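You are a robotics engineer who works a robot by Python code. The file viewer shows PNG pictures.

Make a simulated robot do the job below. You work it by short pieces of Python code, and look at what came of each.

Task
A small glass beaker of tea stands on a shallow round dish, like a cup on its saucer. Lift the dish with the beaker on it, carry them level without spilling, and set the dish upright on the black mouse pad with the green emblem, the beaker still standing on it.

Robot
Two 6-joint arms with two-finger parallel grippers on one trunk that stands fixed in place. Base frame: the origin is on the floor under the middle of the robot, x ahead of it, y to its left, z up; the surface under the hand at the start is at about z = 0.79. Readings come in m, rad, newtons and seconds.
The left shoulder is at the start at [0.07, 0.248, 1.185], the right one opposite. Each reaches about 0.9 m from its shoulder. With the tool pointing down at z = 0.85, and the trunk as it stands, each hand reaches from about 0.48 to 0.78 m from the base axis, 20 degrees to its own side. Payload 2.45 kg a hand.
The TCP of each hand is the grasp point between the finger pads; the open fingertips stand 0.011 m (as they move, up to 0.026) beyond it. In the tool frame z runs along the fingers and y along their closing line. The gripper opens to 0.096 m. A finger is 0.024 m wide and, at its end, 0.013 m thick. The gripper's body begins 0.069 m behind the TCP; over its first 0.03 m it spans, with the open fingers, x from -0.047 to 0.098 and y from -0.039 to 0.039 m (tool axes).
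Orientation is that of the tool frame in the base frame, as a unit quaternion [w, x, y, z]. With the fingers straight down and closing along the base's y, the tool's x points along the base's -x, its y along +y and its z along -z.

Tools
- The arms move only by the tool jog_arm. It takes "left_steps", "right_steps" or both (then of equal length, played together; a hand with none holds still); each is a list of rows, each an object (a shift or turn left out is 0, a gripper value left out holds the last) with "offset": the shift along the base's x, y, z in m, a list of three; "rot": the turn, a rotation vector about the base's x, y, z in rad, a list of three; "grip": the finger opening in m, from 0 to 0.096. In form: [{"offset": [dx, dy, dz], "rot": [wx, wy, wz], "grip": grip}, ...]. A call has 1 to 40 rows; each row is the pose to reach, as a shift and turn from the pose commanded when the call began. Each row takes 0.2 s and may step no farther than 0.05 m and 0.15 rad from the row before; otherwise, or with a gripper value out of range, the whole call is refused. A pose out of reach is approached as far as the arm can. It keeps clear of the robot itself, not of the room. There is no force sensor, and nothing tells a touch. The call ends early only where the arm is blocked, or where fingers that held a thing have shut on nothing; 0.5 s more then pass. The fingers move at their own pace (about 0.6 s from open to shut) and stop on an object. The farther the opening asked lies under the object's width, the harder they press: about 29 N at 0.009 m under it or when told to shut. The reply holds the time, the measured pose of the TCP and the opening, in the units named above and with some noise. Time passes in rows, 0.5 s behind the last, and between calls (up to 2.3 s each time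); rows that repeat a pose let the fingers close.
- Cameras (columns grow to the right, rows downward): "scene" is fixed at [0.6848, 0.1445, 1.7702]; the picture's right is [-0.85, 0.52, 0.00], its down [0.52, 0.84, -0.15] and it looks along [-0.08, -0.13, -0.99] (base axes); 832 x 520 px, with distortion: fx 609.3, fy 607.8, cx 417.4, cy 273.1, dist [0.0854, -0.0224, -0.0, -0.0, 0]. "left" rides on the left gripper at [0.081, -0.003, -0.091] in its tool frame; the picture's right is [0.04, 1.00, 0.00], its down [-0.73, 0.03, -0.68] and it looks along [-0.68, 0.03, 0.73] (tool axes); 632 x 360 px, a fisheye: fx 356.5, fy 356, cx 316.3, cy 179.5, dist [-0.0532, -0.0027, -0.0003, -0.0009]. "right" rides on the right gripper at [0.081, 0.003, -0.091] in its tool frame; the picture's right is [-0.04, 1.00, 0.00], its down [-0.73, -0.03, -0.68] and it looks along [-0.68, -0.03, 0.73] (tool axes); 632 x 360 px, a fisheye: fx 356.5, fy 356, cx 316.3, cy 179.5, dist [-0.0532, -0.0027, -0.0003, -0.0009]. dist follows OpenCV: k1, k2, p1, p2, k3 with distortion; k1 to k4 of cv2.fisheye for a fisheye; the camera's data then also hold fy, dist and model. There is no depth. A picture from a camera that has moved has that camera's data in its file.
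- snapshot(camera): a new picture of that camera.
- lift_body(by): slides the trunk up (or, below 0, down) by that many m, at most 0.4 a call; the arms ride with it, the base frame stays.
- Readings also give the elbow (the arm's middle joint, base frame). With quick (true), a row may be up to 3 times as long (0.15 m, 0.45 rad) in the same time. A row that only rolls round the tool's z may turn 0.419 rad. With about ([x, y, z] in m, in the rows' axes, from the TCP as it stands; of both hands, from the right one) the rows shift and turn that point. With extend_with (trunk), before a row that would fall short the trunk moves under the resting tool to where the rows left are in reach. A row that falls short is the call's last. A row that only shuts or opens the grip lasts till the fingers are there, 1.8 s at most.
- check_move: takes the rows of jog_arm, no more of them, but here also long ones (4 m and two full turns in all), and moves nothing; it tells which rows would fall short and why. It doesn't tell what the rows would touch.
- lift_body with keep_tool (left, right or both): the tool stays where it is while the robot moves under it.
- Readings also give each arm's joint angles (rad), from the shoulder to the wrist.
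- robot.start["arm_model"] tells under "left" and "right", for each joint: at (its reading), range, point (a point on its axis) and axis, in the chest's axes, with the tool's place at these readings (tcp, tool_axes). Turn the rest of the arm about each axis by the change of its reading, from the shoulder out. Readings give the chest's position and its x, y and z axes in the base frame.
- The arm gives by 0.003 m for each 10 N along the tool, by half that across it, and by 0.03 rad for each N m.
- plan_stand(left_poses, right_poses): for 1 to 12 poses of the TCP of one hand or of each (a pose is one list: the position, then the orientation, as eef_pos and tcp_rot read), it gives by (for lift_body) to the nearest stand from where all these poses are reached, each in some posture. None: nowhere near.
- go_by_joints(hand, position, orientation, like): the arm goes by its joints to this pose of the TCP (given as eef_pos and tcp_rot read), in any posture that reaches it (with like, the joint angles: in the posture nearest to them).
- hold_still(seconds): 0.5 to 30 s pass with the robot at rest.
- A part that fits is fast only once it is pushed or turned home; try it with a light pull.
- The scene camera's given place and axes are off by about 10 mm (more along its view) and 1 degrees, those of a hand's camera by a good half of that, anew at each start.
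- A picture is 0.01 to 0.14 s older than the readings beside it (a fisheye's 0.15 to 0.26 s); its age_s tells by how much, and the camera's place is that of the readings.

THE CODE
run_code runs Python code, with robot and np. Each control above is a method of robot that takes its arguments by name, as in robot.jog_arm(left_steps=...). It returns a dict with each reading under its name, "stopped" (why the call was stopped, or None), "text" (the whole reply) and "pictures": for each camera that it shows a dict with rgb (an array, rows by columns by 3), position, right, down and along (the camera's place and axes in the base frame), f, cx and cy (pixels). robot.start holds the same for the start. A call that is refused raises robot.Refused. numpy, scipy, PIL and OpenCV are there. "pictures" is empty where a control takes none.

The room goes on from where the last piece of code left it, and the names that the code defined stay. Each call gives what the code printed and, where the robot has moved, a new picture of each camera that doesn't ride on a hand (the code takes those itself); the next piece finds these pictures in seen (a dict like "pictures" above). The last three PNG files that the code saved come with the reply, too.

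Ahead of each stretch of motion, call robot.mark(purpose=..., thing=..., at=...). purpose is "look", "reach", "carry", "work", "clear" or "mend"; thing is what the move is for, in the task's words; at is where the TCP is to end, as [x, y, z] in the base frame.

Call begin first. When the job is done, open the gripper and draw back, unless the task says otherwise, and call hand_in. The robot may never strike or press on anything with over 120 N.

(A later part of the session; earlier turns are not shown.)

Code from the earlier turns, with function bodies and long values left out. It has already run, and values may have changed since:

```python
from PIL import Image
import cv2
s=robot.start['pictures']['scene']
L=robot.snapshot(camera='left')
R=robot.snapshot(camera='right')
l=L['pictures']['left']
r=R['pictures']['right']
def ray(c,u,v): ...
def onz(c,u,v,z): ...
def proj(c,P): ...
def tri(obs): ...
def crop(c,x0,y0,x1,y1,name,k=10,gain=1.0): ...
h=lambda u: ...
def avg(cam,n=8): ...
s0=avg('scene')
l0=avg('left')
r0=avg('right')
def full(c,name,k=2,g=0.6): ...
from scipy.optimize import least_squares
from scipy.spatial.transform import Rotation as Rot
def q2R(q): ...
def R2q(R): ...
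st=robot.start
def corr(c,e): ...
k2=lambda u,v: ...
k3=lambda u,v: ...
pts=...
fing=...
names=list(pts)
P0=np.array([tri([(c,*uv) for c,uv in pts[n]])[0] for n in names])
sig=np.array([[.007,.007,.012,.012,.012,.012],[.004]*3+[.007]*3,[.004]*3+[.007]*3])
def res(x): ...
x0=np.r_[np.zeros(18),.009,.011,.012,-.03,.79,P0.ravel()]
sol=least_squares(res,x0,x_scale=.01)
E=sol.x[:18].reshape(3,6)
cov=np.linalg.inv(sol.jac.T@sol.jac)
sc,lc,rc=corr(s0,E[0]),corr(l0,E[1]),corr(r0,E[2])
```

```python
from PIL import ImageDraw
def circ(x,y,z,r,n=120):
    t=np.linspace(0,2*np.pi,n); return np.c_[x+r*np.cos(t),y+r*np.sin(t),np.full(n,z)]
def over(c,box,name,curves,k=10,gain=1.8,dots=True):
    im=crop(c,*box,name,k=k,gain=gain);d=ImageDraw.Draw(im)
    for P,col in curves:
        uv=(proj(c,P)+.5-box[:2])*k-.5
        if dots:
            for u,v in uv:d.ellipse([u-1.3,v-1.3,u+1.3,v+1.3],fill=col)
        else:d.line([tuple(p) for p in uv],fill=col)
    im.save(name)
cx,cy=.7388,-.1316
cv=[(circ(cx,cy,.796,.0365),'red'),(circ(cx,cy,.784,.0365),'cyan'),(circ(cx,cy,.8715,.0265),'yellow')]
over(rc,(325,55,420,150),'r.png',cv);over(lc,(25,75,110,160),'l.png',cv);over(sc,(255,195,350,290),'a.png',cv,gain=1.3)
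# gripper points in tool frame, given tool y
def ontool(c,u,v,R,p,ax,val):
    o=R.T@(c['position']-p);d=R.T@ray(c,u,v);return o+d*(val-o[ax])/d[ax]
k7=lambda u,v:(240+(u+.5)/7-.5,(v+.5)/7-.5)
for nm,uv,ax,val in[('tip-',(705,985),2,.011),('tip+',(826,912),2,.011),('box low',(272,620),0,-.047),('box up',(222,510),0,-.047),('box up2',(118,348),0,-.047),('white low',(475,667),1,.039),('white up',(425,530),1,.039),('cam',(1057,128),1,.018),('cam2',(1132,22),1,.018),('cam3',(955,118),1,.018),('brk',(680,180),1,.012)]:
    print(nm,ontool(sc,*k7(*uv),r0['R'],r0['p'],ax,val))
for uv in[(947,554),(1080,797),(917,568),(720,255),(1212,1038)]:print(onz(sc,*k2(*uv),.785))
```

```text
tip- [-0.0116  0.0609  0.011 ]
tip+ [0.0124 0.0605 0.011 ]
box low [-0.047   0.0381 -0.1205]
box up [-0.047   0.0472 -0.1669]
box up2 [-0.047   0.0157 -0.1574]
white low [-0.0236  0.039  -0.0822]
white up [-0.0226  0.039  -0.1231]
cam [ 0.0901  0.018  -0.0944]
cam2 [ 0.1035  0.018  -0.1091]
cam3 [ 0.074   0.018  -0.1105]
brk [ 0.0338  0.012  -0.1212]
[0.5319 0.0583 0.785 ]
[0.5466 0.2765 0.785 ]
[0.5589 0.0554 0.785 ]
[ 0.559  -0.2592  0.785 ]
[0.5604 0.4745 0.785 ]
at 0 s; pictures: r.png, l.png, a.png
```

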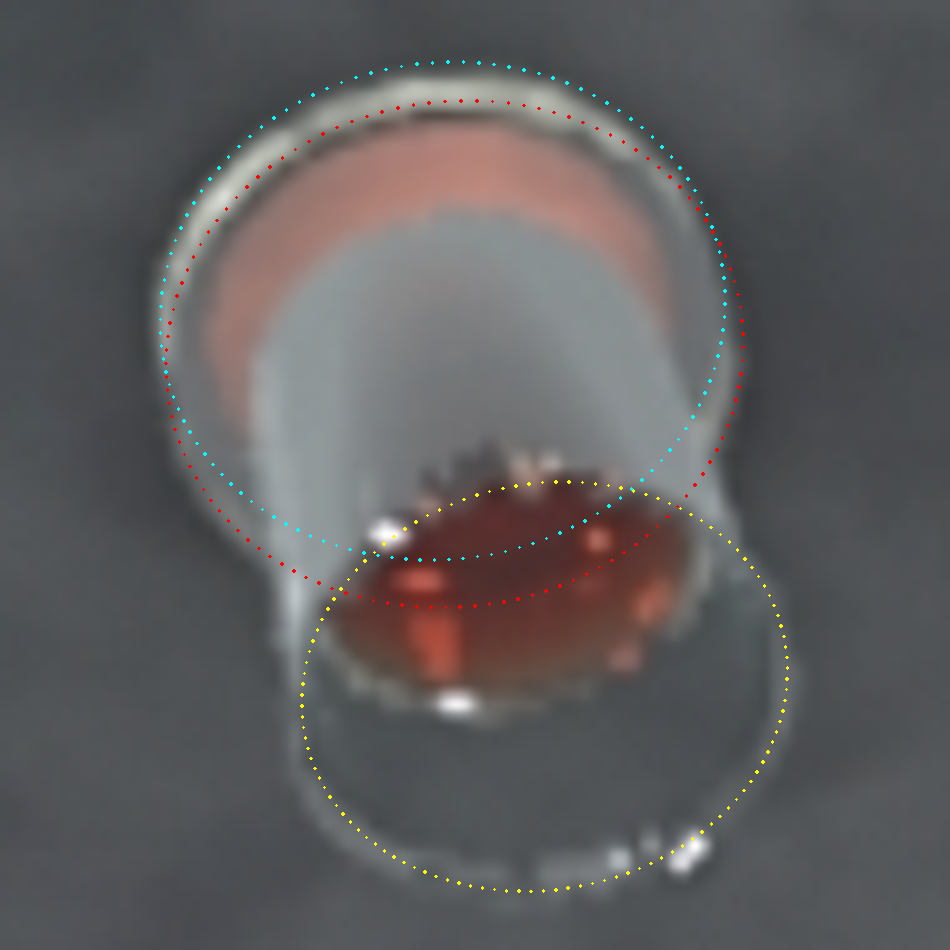

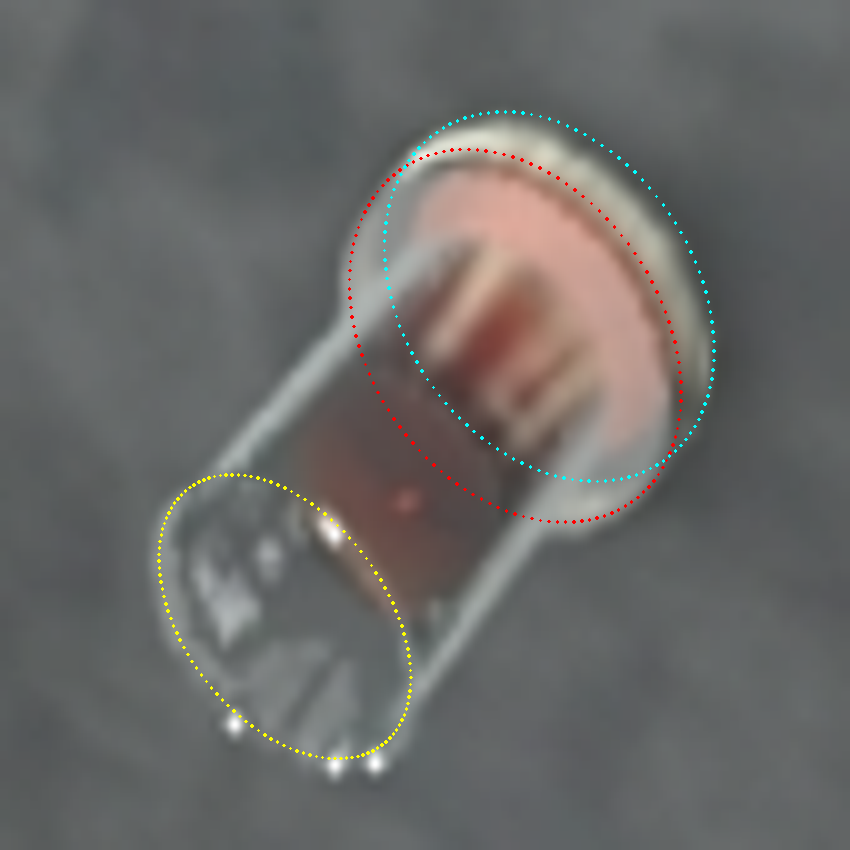

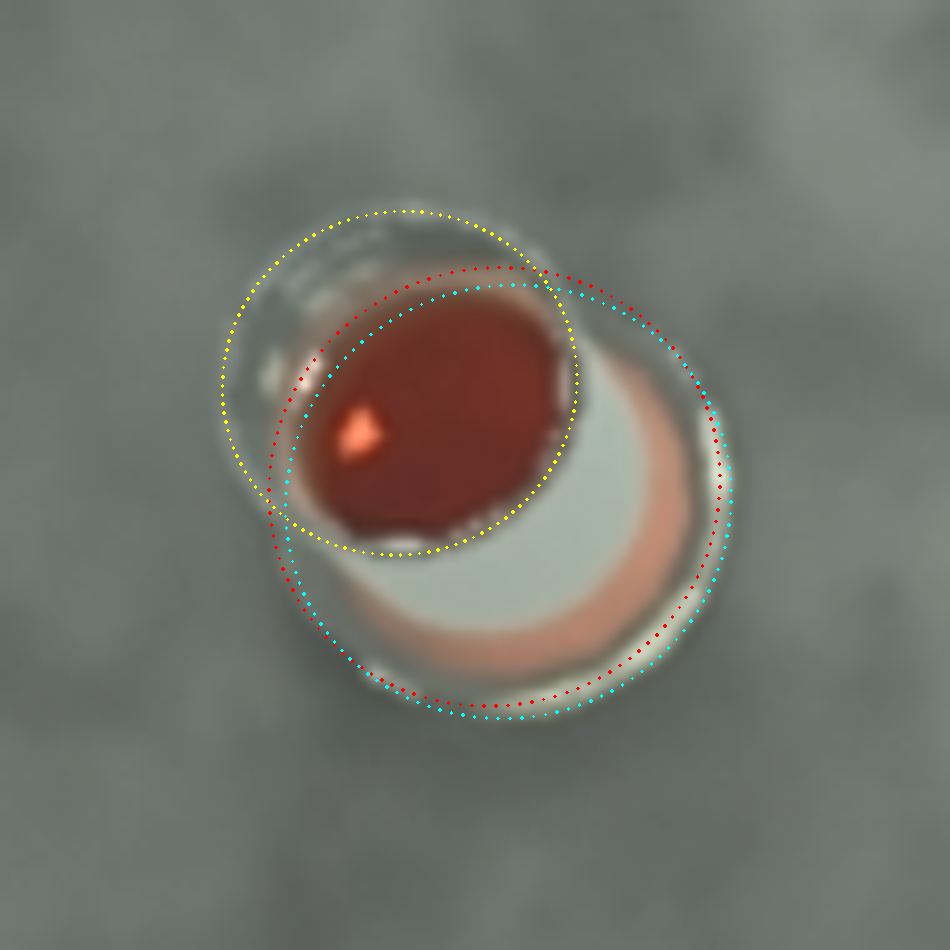

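```python
M=st['arm_model']['right']
Cp=np.array(st['chest position']);CR=np.array(st['chest axes']).T
def fk(q):
    R=np.array(M['tool_axes']).T;p=np.array(M['tcp'])
    for i in range(6,-1,-1):
        if i==2:continue
        a=np.array(M['axis'][i]);o=np.array(M['point'][i]);D=Rot.from_rotvec(a/np.linalg.norm(a)*(q[i]-M['at'][i])).as_matrix()
        p=o+D@(p-o);R=D@R
    return Cp+CR@p,CR@R
print(fk(st['right_joint angles']))
def ik(p,R,q0):
    def f(q):
        pp,RR=fk(q);return np.r_[pp-p,.3*Rot.from_matrix(RR@R.T).as_rotvec(),q[2]]
    s_=least_squares(f,q0);return s_.x,np.abs(s_.fun).max()
def Rtool(az,th):
    az,th=np.radians([az,th]);f=np.array([np.cos(az),np.sin(az),0]);u=np.array([0,0,1.])
    z=f*np.cos(th)-u*np.sin(th);x=f*np.sin(th)+u*np.cos(th);return np.c_[x,np.cross(z,x),z]
p0=r0['p'];R0=r0['R']
for az in(20,35,45,55,65,80):
    Rg=Rtool(az,35);pg=np.array([cx,cy,.788])-Rg@[-.012,0,.019]
    f=np.array([np.cos(np.radians(az)),np.sin(np.radians(az)),0])
    pre=pg-.07*f+[0,0,.05]
    rv=Rot.from_matrix(Rg@R0.T).as_rotvec();q=np.array(st['right_joint angles']);Q=[]
    for t in np.linspace(0,1,21):
        q,e=ik(p0+t*(pre-p0),Rot.from_rotvec(rv*t).as_matrix()@R0,q);Q.append(q)
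    Q=np.array(Q)
    print(az,'turn',np.linalg.norm(rv),'min|j6|',np.abs(Q[:,5]).min(),'maxstep',np.abs(np.diff(Q,axis=0)).max());print('  pre',q,e)
    q,e=ik(pg,Rg,q);print('  grasp',q,e)
    for t in(.5,1):
        q,e=ik(pg+t*np.array([.675-cx,.158-cy,0]),Rg,q);print('  place',q,e)
```

```text
(array([ 0.6088, -0.1973,  1.0943]), array([[-1.    , -0.0006,  0.0034],
       [-0.0006,  1.    , -0.0004],
       [-0.0034, -0.0004, -1.    ]]))
20 turn 2.83214360653893 min|j6| 0.5557977890359105 maxstep 0.21738772375528925
  pre [ 1.9131 -0.0912 -0.      1.7754  2.8264 -0.838   0.0871] 5.484235288122363e-11
  grasp [ 1.7265 -0.1204  0.      1.399   2.8096 -0.6508  0.1498] 2.5646151868841116e-14
  place [ 1.7326 -0.4419 -0.      1.3721  3.1978 -0.6107  0.061 ] 1.0016816308100559e-11
  place [ 1.669  -0.6979 -0.      1.1303  3.7088 -0.4664 -0.2608] 7.975544391580769e-10
35 turn 2.601309215269657 min|j6| 0.6417863626584748 maxstep 0.16982005392890742
  pre [ 1.8909  0.0692  0.      1.6622  2.346  -0.7759  0.1795] 2.2266966048789527e-11
  grasp [ 1.7019 -0.0288  0.      1.3109  2.3125 -0.661   0.3535] 9.831024883055761e-13
  place [ 1.7191 -0.3404 -0.      1.3452  2.7056 -0.6323  0.2411] 3.109527836560911e-11
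  place [ 1.678  -0.6151  0.      1.1686  3.0666 -0.4722  0.1185] 1.0517570148138589e-10
45 turn 2.4485650648603308 min|j6| 0.7151581319592512 maxstep 0.1434505636867609
  pre [ 1.8626  0.1424  0.      1.5355  1.9875 -0.7581  0.342 ] 1.337702171255728e-11
  grasp [ 1.6719  0.019  -0.      1.209   1.9749 -0.6952  0.524 ] 4.094391492515115e-12
  place [ 1.6988 -0.2772 -0.      1.2843  2.3714 -0.6474  0.378 ] 4.053919896023106e-11
  place [ 1.6648 -0.5529  0.      1.1437  2.6649 -0.496   0.3313] 1.9459017730483197e-10
55 turn 2.2971471174231715 min|j6| 0.8029447482147262 maxstep 0.12021421346932515
  pre [ 1.8165  0.1867  0.      1.3673  1.636  -0.8032  0.5474] 1.574962382733247e-12
  grasp [ 1.6266  0.0537  0.      1.068   1.6605 -0.7703  0.6998] 7.100653398595114e-12
  place [ 1.6675 -0.2228 -0.      1.1873  2.0319 -0.6803  0.5402] 1.4936326732825987e-10
  place [ 1.6372 -0.4916  0.      1.077   2.2714 -0.5326  0.54  ] 2.599431225824844e-10
65 turn 2.1474839060853337 min|j6| 0.9212139368253244 maxstep 0.09408352787393248
  pre [ 1.7453  0.206   0.      1.1498  1.345  -0.9212  0.7384] 3.994582442601313e-13
  grasp [ 1.5581  0.0755 -0.      0.8747  1.3935 -0.8934  0.8612] 1.4983680962643575e-11
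  place [ 1.6211 -0.1796 -0.      1.0497  1.7059 -0.7479  0.7141] 2.5854013458020218e-09
  place [ 1.5923 -0.4359  0.      0.9633  1.8874 -0.5943  0.7534] 4.5547596250195e-10
80 turn 1.9274705309275801 min|j6| 0.9779889731986948 maxstep 0.06320330270434737
  pre [ 1.5451  0.2002 -0.      0.6375  1.0589 -1.2305  0.99  ] 4.608535775219025e-13
  grasp [ 1.27    0.0859  0.      0.1814  1.0696 -1.2403  1.2048] 0.0007464196636213227
  place [ 1.5013 -0.1366  0.      0.7274  1.2854 -0.9393  0.9659] 5.2712626485984515e-09
  place [ 1.4671 -0.3677 -0.      0.6573  1.3563 -0.7706  1.0727] 2.042810365310288e-14
at 0 s; pictures: none, as the robot has not moved
```

```python
AZ,TH=55,35
Rg=Rtool(AZ,TH);fw=np.array([np.cos(np.radians(AZ)),np.sin(np.radians(AZ)),0]);up=np.array([0,0,1.])
pg=np.array([cx,cy,.788])-Rg@[-.012,0,.019]
pre=pg-.05*fw+.04*up
ss=lambda t:(lambda t:t*t*(3-2*t))(np.clip(t,0,1))
rv=Rot.from_matrix(Rg@R0.T).as_rotvec();N=25
rows=[dict(offset=list((pre-p0)*ss(i/N)),rot=list(rv*ss(i/(N-1)))) for i in range(1,N+1)]
rows[14]['grip']=.088
def boxp(x,y,z,n=7): return np.array(np.meshgrid(np.linspace(*x,n),np.linspace(*y,n),np.linspace(*z,n))).reshape(3,-1).T
G=np.vstack([boxp((-.047,.098),(-.039,.039),(-.069,-.125)),boxp((-.014,.014),(.044,.065),(-.04,.015)),boxp((-.014,.014),(-.044,-.065),(-.04,.015)),boxp((-.055,.055),(-.055,.055),(-.125,-.26))])
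def clear(p,R,c=None):
    c=(cx,cy) if c is None else c
    W=G@R.T+p;dr=np.maximum(np.hypot(W[:,0]-c[0],W[:,1]-c[1])-.028,0);dz=np.maximum(W[:,2]-.873,0)
    return np.hypot(dr,dz).min(),W[:,2].min()-.786
print(np.array([clear(p0+r_['offset'],Rot.from_rotvec(r_['rot']).as_matrix()@R0) for r_ in rows]).T)
print(pre,clear(pg,Rg))
print(robot.check_move(right_steps=rows)['text'])
```

```text
[[0.218  0.2146 0.2092 0.202  0.1932 0.1829 0.1713 0.1587 0.1452 0.1309 0.1163 0.1014 0.0866 0.0723 0.059  0.0476 0.039  0.0318 0.0263 0.0242 0.0263
  0.0285 0.0299 0.0304 0.0304]
 [0.2879 0.2835 0.2766 0.2675 0.2564 0.2436 0.2297 0.2148 0.1993 0.1837 0.1682 0.153  0.1385 0.1247 0.1119 0.1    0.0892 0.0794 0.0706 0.0629 0.0563
  0.0509 0.0467 0.0438 0.0427]]
[ 0.7051 -0.1797  0.8487] (np.float64(0.01600981926260837), np.float64(0.0026560016568262235))
every row is in reach
at 0 s; pictures: scene
```

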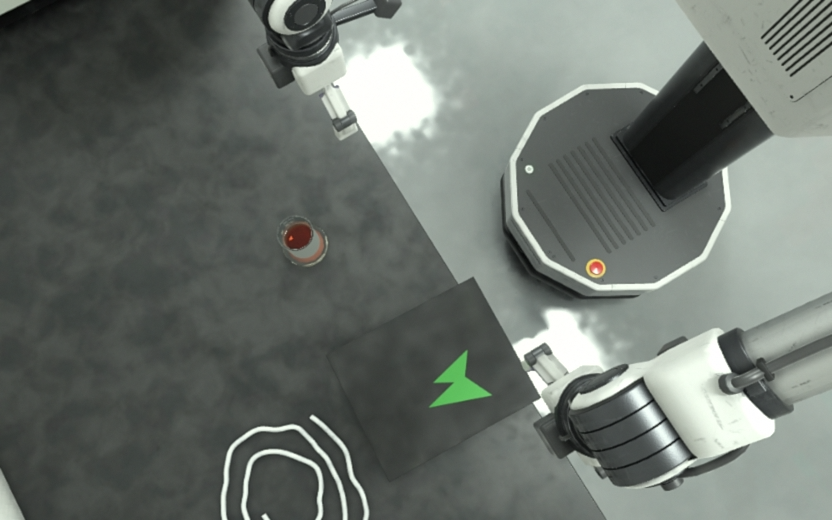

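```python
pre=pg-.06*fw+.04*up
rows=[dict(offset=list((pre-p0)*ss(i/N)),rot=list(rv*ss(i/(N-1)))) for i in range(1,N+1)]
rows[14]['grip']=.088
robot.mark(purpose='reach',thing='shallow round dish',at=list(pg))
o1=robot.jog_arm(right_steps=rows);print(o1['text'])
pc=pre.copy()
def grab(o):
    r_=avg('right');l_=avg('left');s_=avg('scene',2)
    r_['R']=q2R(o['right_tcp_rot']);r_['p']=np.array(o['right_eef_pos']);r_['cam']=2
    l_['R']=q2R(o['left_tcp_rot']);l_['p']=np.array(o['left_eef_pos']);l_['cam']=1
    s_['R']=np.eye(3);s_['cam']=0
    return s_,l_,r_
s1,l1,r1=grab(o1)
print(pre,Rot.from_matrix(r1['R']@Rg.T).as_rotvec())
full(l1,'l.png',3);full(r1,'r.png',3)
```

```text
t: 6.0
left_eef_pos: [0.5768, 0.2512, 1.1238]
left_tcp_rot: [-0.001, 0.0, 1.0, 0.0]
left_finger_gap: 0.096
left_joint angles: [2.574, 0.009, 0.0, 1.611, -0.009, -0.96, 0.0]
left_elbow: [0.2989, 0.249, 1.4853]
right_eef_pos: [0.6982, -0.1878, 0.8519]
right_tcp_rot: [-0.213, 0.788, 0.408, 0.41]
right_finger_gap: 0.0882
right_joint angles: [1.805, 0.166, 0.0, 1.363, 1.67, -0.803, 0.532]
right_elbow: [0.4384, -0.3092, 1.2418]
right joints allow a turn about the tool's z of: [2.443, -3.491]
trunk travel left (down, up): [-0.669, 0.171]
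chest position: [0.0048, -0.0009, 1.1839]
chest axes: [[1.0, 0.0, -0.0045], [0.0, 1.0, 0.0002], [0.0045, -0.0002, 1.0]]
right 3.4333908998843987
left 4.619440427402172
scene 0.4053119606755424
[ 0.6994 -0.1879  0.8487] [ 0.0008  0.0008 -0.0038]
at 6 s; pictures: scene, l.png, r.png
```

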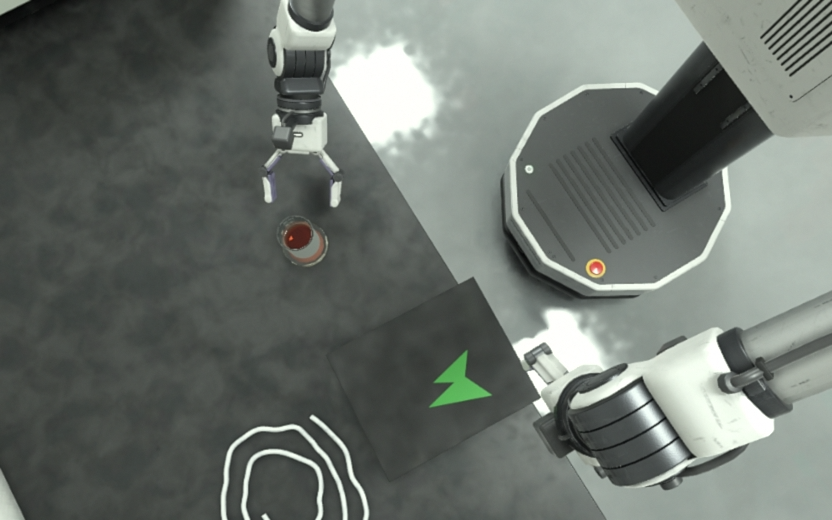

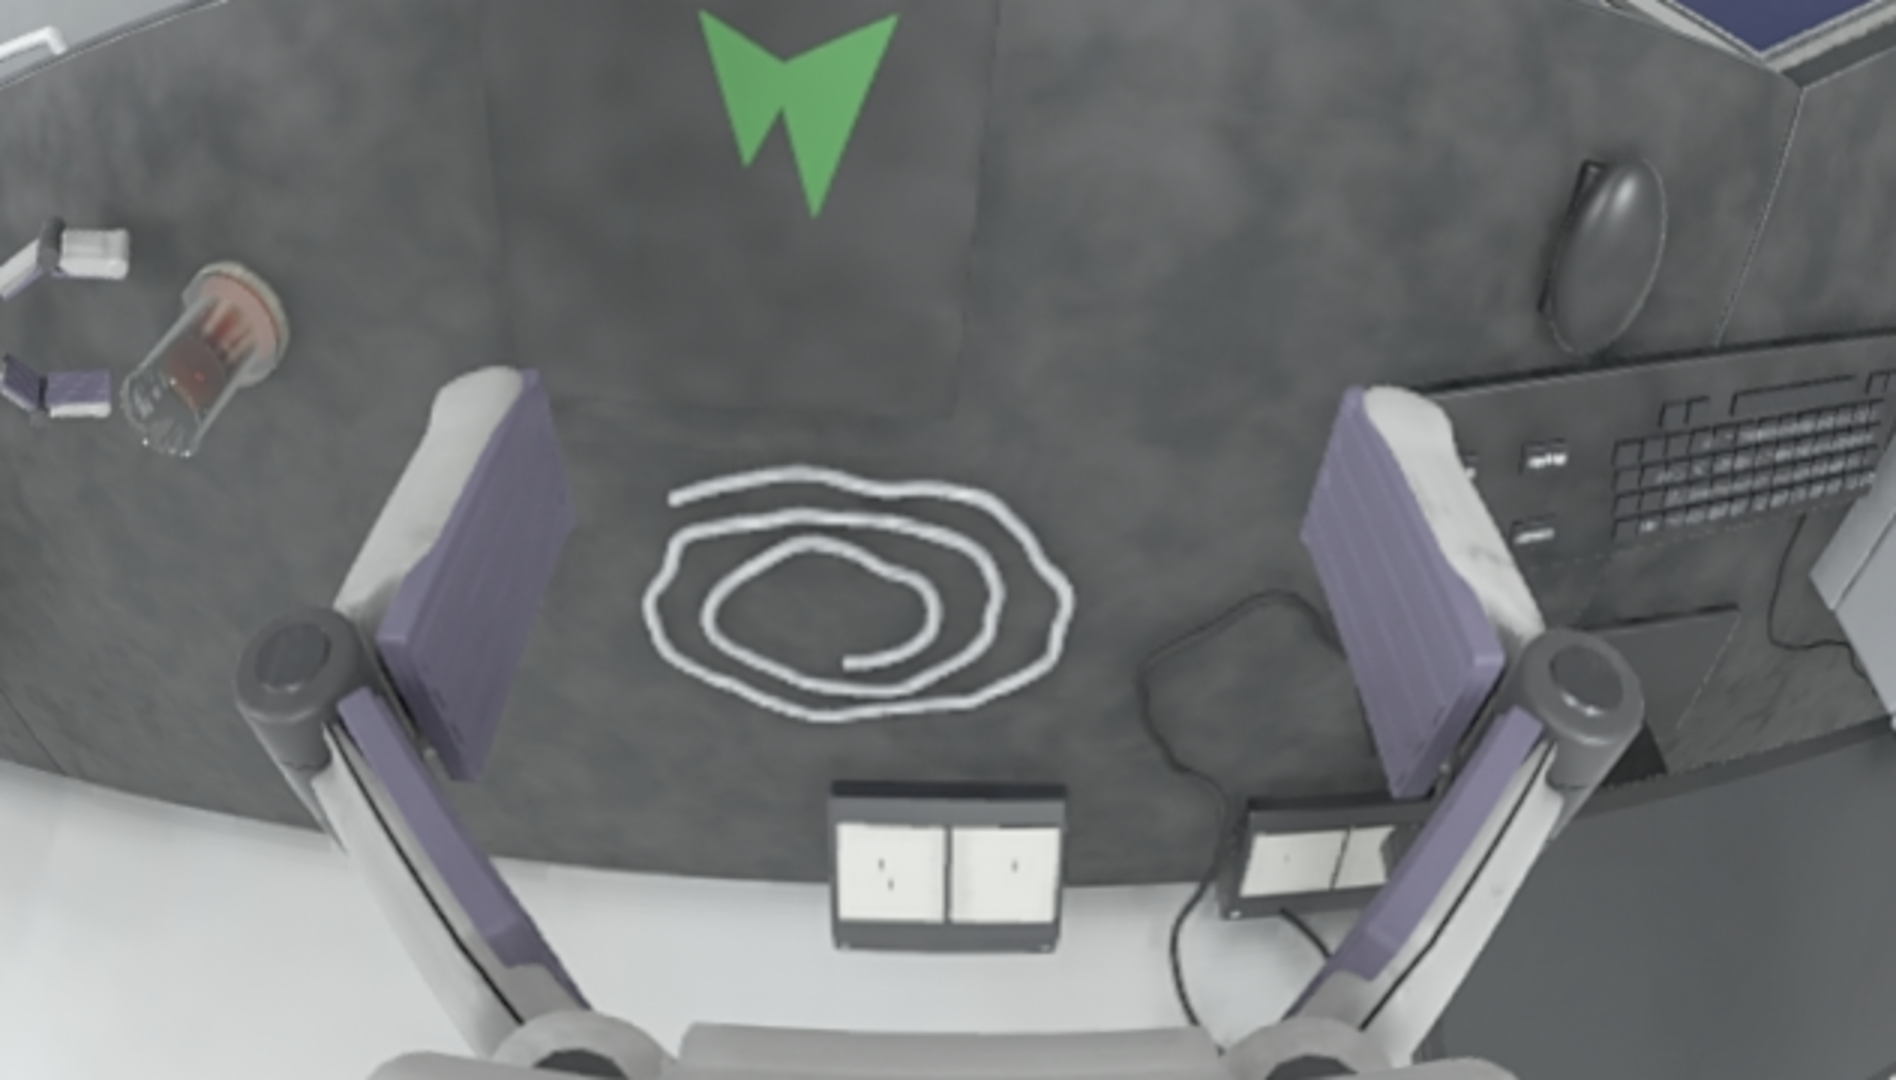

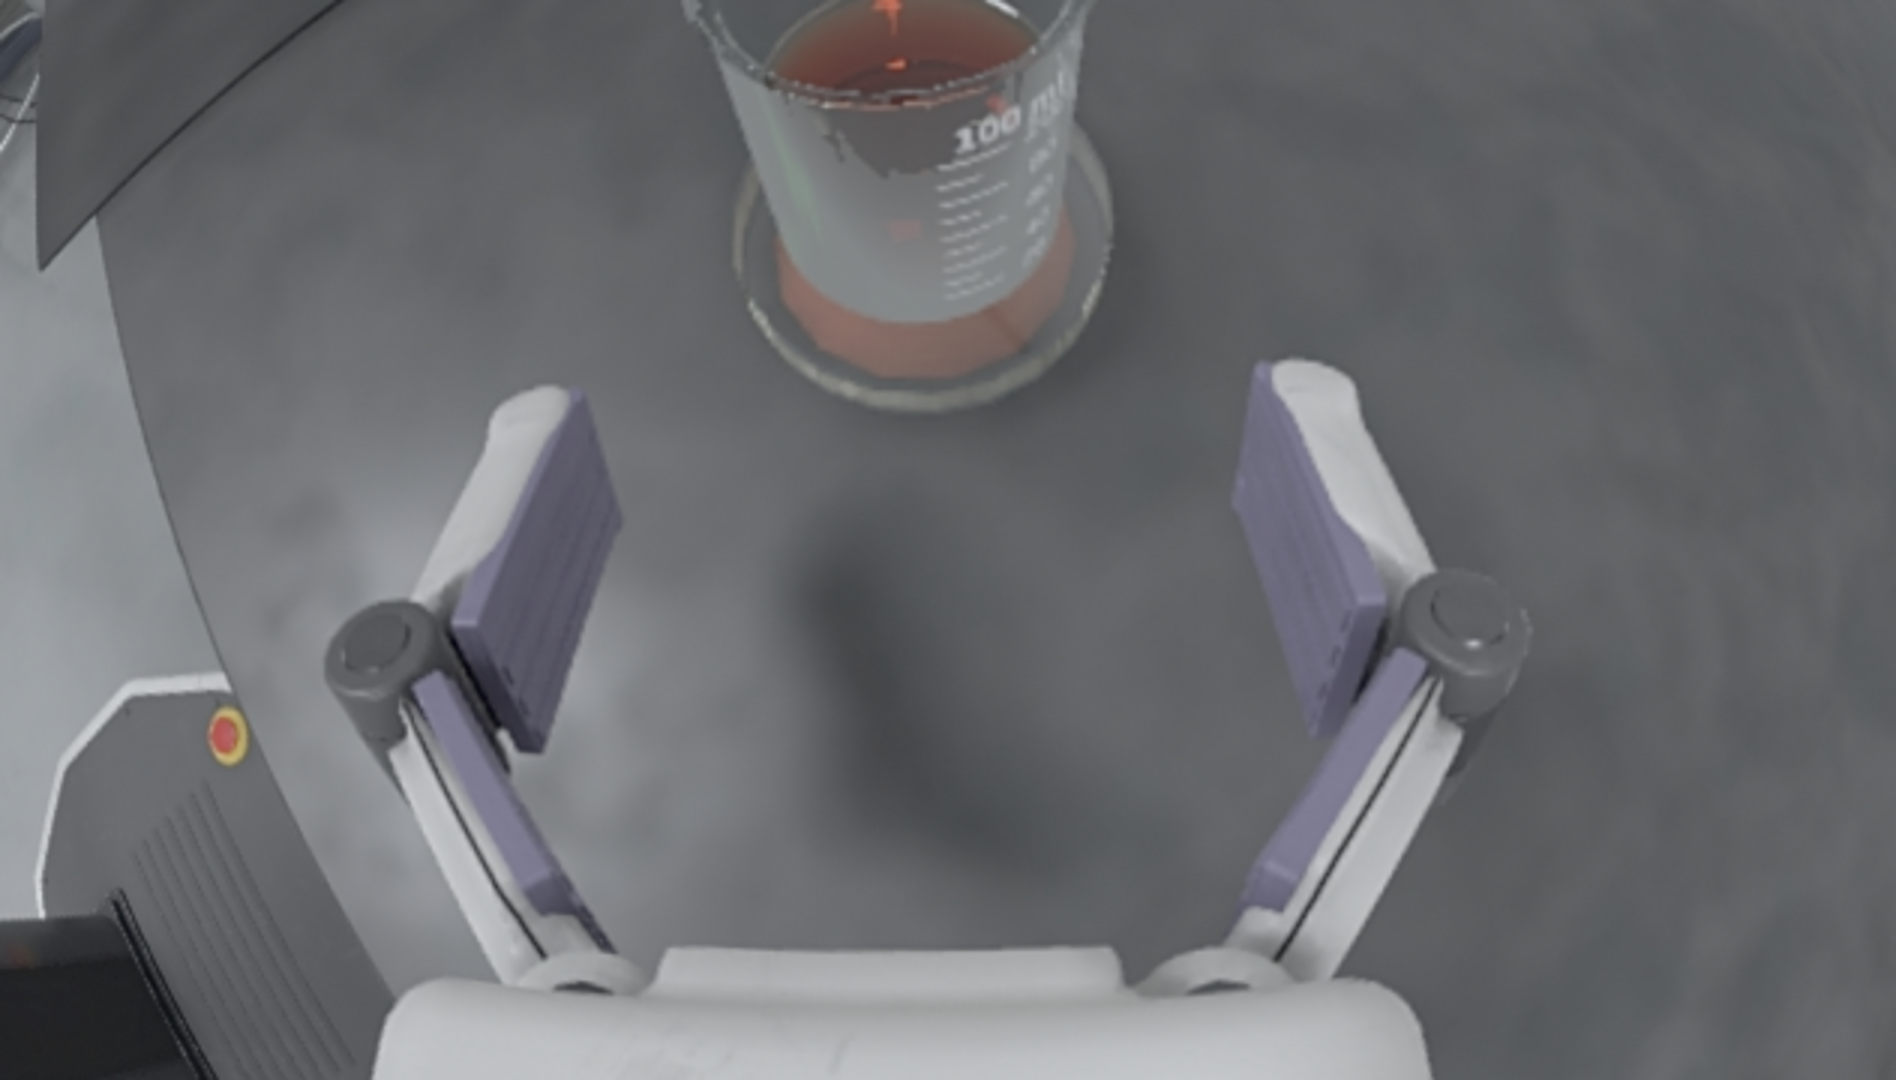

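```python
def padpts(R,p,gap,tip):
    out=[]
    for sg in(-1,1):
        Q=np.array([[.0116,sg*gap/2,tip],[-.0116,sg*gap/2,tip],[-.011,sg*gap/2,tip-.042],[.011,sg*gap/2,tip-.042],[.0116,sg*gap/2,tip]])
        Q=np.vstack([np.linspace(a,b,10) for a,b in zip(Q[:-1],Q[1:])]);out.append((Q@R.T+p,'lime'))
    return out
cv=[(circ(cx,cy,.798,.0365),'red'),(circ(cx,cy,.786,.0365),'cyan'),(circ(cx,cy,.8715,.027),'yellow')]+padpts(r1['R'],r1['p'],.088,.0145)
over(corr(r1,E[2]),(220,0,390,150),'r.png',cv,k=8,gain=1.7)
over(corr(l1,E[1]),(0,65,110,160),'l.png',cv,k=12,gain=1.4)
over(corr(s1,E[0]),(250,160,360,280),'a.png',cv,k=10,gain=1.1)
print(fk(o1['right_joint angles'])[0])
```

```text
[ 0.6948 -0.1868  0.8544]
at 6 s; pictures: r.png, l.png, a.png
```

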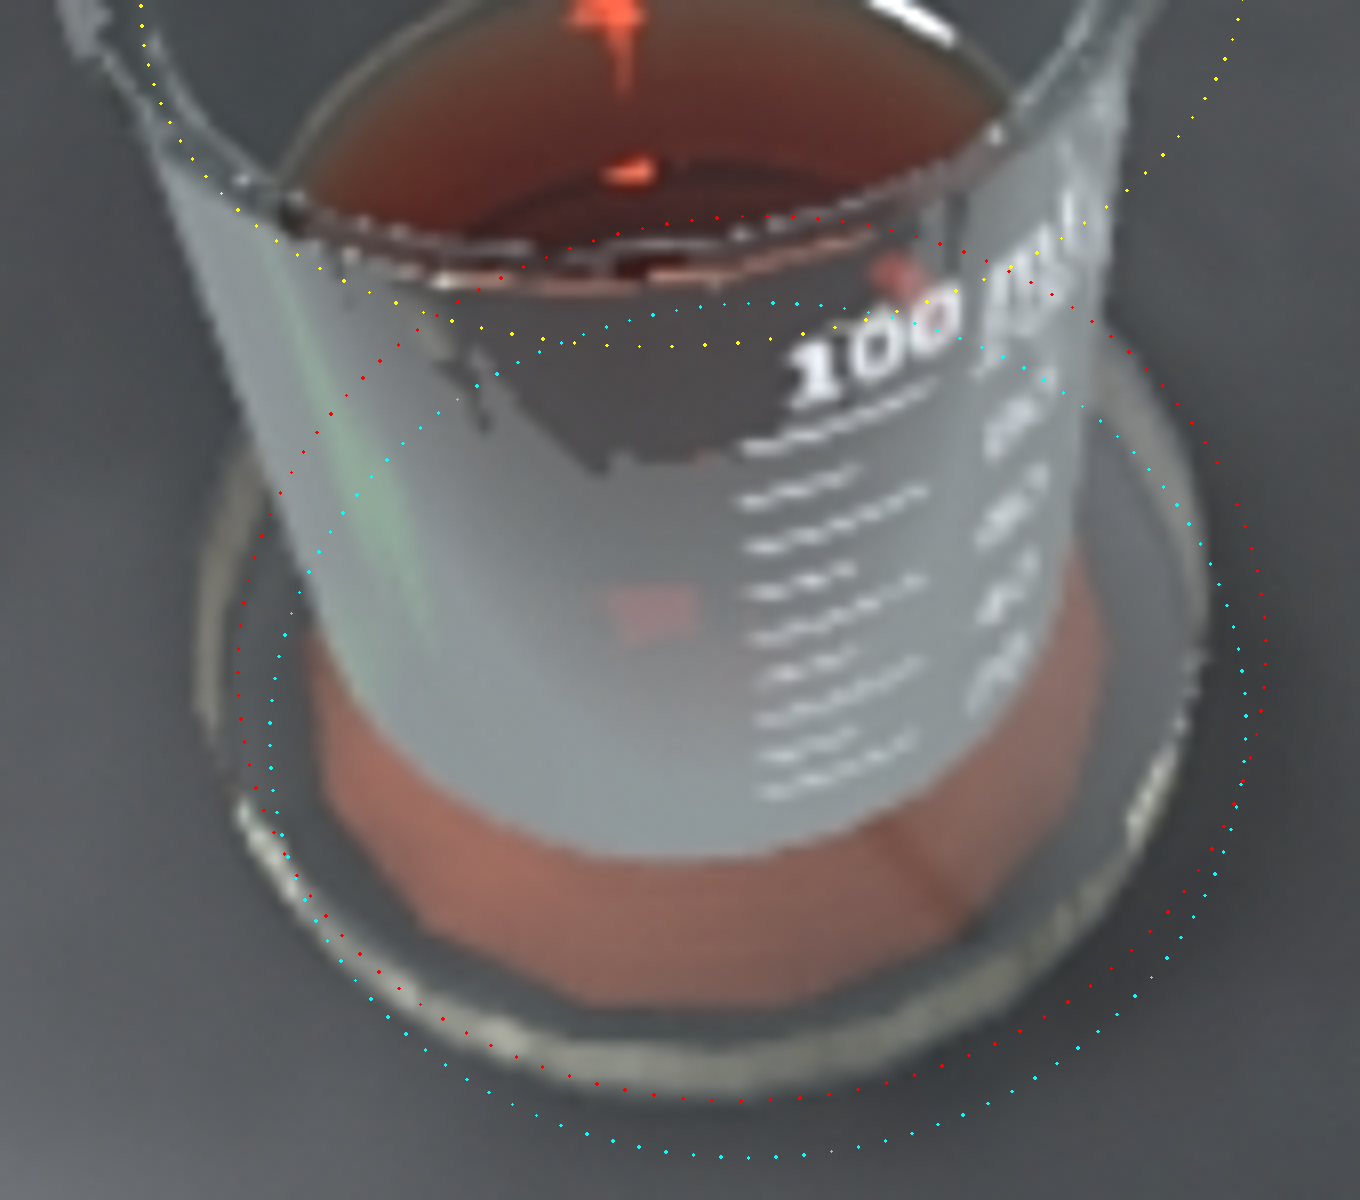

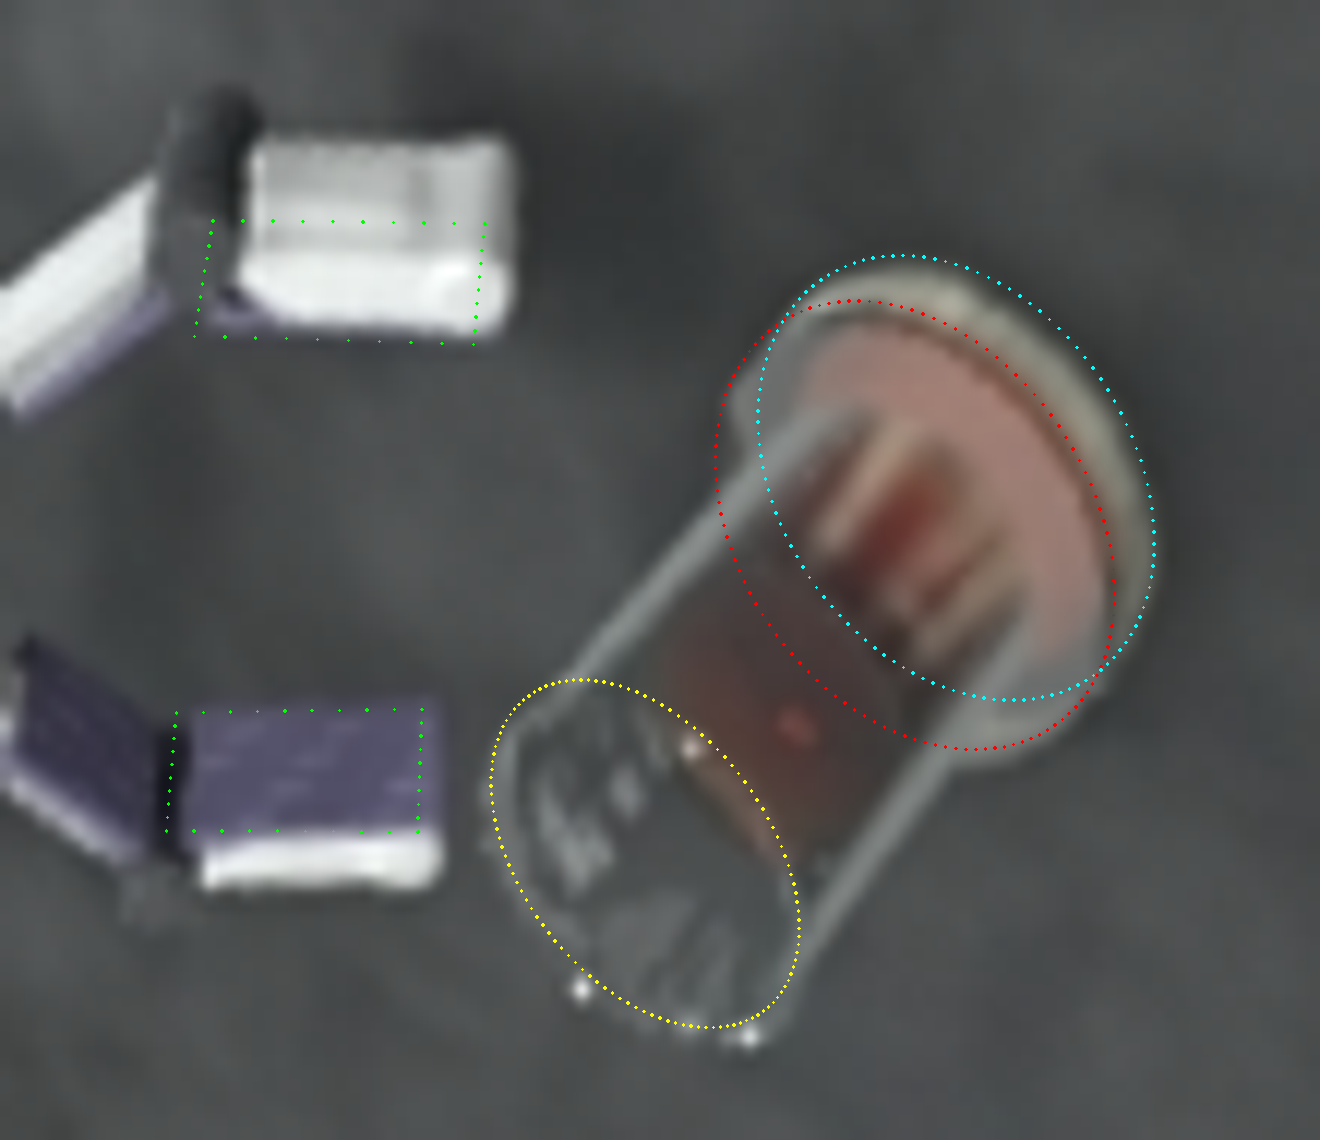

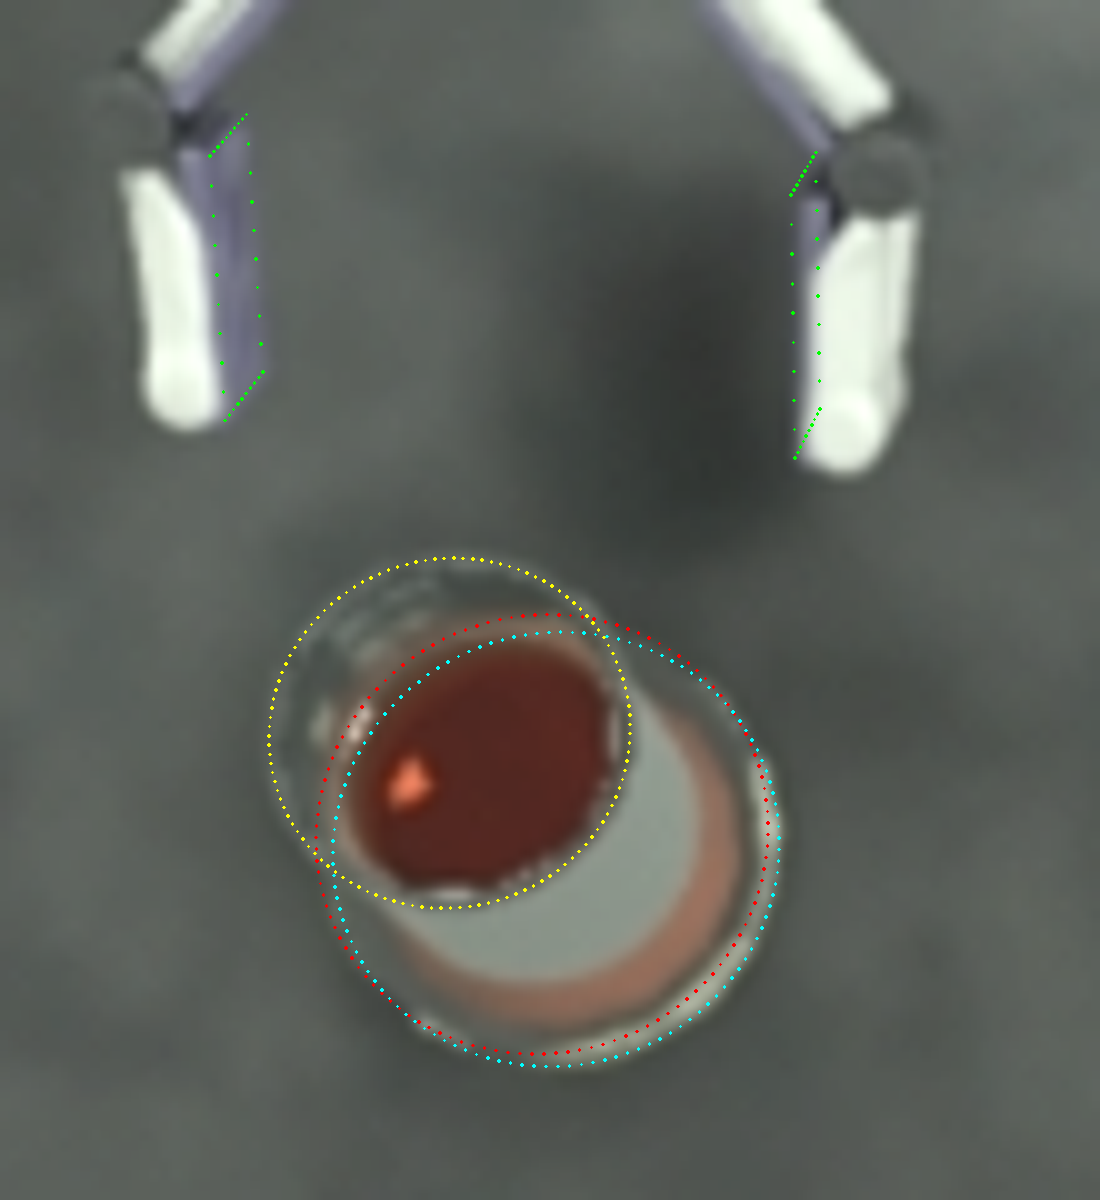

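```python
kc=lambda o,k,L_:[(o[0]+(u+.5)/k-.5,o[1]+(v+.5)/k-.5) for u,v in L_]
s0['v']=s1['v']=None;l0['v']=0;r0['v']=1;l1['v']=0;r1['v']=None
# shift of left picture between the two takes
sh=cv2.phaseCorrelate(l0['rgb'][0:250,200:400,1],l1['rgb'][0:250,200:400,1])[0];print(sh)
dish=[(r1,'t',kc((220,0),8,[(245,435),(208,530),(194,640),(200,720),(1110,322),(1165,400),(1200,510),(1210,600)])),
(r1,'b',kc((220,0),8,[(290,915),(400,1015),(520,1070),(680,1100),(850,1078),(1000,1010),(1100,920)])),
(r0,'b',kc((325,55),10,[(158,300),(185,210),(250,135),(350,87),(450,73),(560,90),(650,150)])),
(r0,'t',kc((325,55),10,[(738,370),(725,435),(205,505),(255,560)])),
(l0,'b',kc((25,75),10,[(415,152),(490,120),(560,137),(640,205),(695,290),(712,365)])),
(l0,'t',kc((25,75),10,[(340,275),(352,225),(570,535),(620,520),(660,475)])),
(s0,'b',kc((255,195),10,[(732,480),(715,590),(650,672),(540,718),(450,712)])),
(s0,'t',kc((255,195),10,[(283,560),(320,635),(620,315),(680,355)]))]
pts['P3']=[(s0,k2(947,554)),(r1,k3(40,271))]
names=list(pts);P0=np.array([tri([(c,*uv) for c,uv in pts[n]])[0] for n in names])
edge=[(r1,[k3(*u) for u in[(98,220),(130,385),(185,565),(228,680),(390,995)]]),(s0,[k2(*u) for u in[(917,568),(720,255),(1212,1038)]])]
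kl=lambda L_:[np.array(u)-[.5,.15] for u in kc((0,65),12,L_)]
f1=[(r1,-1,[0,1,2,3],[k3(*u) for u in[(582,392),(623,521),(476,626),(543,752)]]),(r1,1,[0,1,2,3],[k3(*u) for u in[(1256,364),(1231,502),(1357,603),(1312,737)]]),
(l0,1,[0,1,2,3],kl([(440,832),(441,700),(186,832),(190,712)])),(l0,-1,[0,2],kl([(497,337),(210,330)])),
(s0,1,[0,1,2],kc((250,160),10,[(226,424),(268,375),(205,152)])),(s0,-1,[0,2],kc((250,160),10,[(799,463),(797,198)]))]
def unpack(x): return x[:18].reshape(3,6),x[18:23],x[23:35].reshape(2,6),x[35:44],x[44:].reshape(-1,3)
def cc(c,E,V): return corr(c,E[c['cam']]+(V[c['v']] if c['v'] is not None else 0))
def res2(x):
    E,f,V,d,P=unpack(x);o=[(E/sig).ravel(),(V/np.array([.002]*3+[.004]*3)).ravel()]
    C={id(c):cc(c,E,V) for c in(s0,l0,r0,r1)}
    for n,p in zip(names,P):
        for c,uv in pts[n]: o.append((proj(C[id(c)],p)[0]-uv)/0.6)
        if n[0] in 'ABCDEFP': o.append([(p[2]-f[4])/.0005])
    for c,sg,uvs in fing:
        Q=np.array([[f[0],sg*.048,f[1]],[-f[0],sg*.048,f[1]],[f[2],sg*.048,f[3]],[-f[2],sg*.048,f[3]]])@c['R'].T+c['p']
        o.append(((proj(corr(c,E[c['cam']]),Q)-np.array([k3(*u) for u in uvs]))/1.5).ravel())
    for c,sg,ix,uvs in f1:
        Q=(np.array([[f[0],0,f[1]],[-f[0],0,f[1]],[f[2],0,f[3]],[-f[2],0,f[3]]])+[0,sg*.0441,d[6]])@r1['R'].T+r1['p']
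        o.append(((proj(C[id(c)],Q[ix])-np.array(uvs))/(1.5 if c is r1 else .6)).ravel())
    for c,w,uvs in dish:
        z,rr=(d[2],d[3]) if w=='t' else(d[4],d[5]);K=C[id(c)]
        for u in uvs:
            p=onz(K,*u,z);o.append([(np.hypot(*(p[:2]-d[:2]))-rr)/(np.linalg.norm(p-K['position'])/K['f']*.6)])
    for c,uvs in edge:
        for u in uvs:
            p=onz(C[id(c)],*u,d[4]);o.append([(p[0]-d[7]-d[8]*p[1])/.002])
    o.append([(f[1]-.011)/.001,(f[4]-.793)/.008])
    return np.concatenate(o)
x0=np.r_[sol.x[:23],np.zeros(12),cx,cy,.798,.0365,.786,.0365,.0035,.559,0,P0.ravel()]
sol2=least_squares(res2,x0,x_scale=.01)
E,f,V,d,P=unpack(sol2.x);sd=np.sqrt(np.diag(np.linalg.inv(sol2.jac.T@sol2.jac)))
print(sol2.cost,len(sol2.fun),len(x0));print(E,V,f,sd[18:23],d,sd[35:44],sep='\n')
for n,p in zip(names,P):print(n,p)
cv=[(circ(*d[:2],d[2],d[3]),'red'),(circ(*d[:2],d[4],d[5]),'cyan'),(circ(*d[:2],.8735,.027),'yellow')]+padpts(r1['R'],r1['p'],.088,f[1]+d[6])
over(cc(r1,E,V),(220,0,390,150),'r.png',cv,k=6,gain=1.7)
over(cc(l0,E,V),(25,75,110,160),'l.png',cv,k=10,gain=1.6)
crop(r1,0,0,130,110,'a.png',k=8,gain=2)
```

```text
(0.44212130579676057, 0.2853872089548446)
57.979827853719385 239 89
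[[ 0.0028 -0.0019 -0.0039 -0.0099  0.0039  0.0068]
 [-0.0061  0.0006  0.0013 -0.0034  0.0001  0.0077]
 [ 0.0037  0.0035 -0.0059 -0.0026  0.0057  0.0004]]
[[-0.0005 -0.0016 -0.0001  0.0004 -0.0026  0.0022]
 [-0.0015  0.003   0.0011 -0.0002 -0.0039 -0.0042]]
[ 0.0116  0.0109  0.0109 -0.0314  0.7917]
[0.0002 0.0009 0.0002 0.0009 0.0013]
[ 0.738  -0.1285  0.8039  0.0357  0.7925  0.0363  0.0051  0.5618 -0.0029]
[0.0005 0.0006 0.001  0.0002 0.001  0.0003 0.0004 0.0011 0.0043]
A [0.6032 0.1518 0.7918]
B [0.6074 0.2323 0.7918]
C [0.7026 0.1966 0.7919]
D [0.6773 0.1681 0.7918]
E [0.6282 0.1856 0.7918]
F [0.6494 0.1842 0.7918]
P1 [0.7976 0.0438 0.7916]
P2 [0.8094 0.2597 0.7915]
c1 [0.8646 0.112  0.7923]
c2 [0.9958 0.201  0.7908]
k1 [1.1483 0.1893 0.8118]
k2 [1.1954 0.1901 0.8643]
k3 [1.1405 0.3463 0.8162]
k4 [1.2053 0.346  0.8606]
P3 [0.5328 0.058  0.7917]
at 6 s; pictures: r.png, l.png, a.png
```

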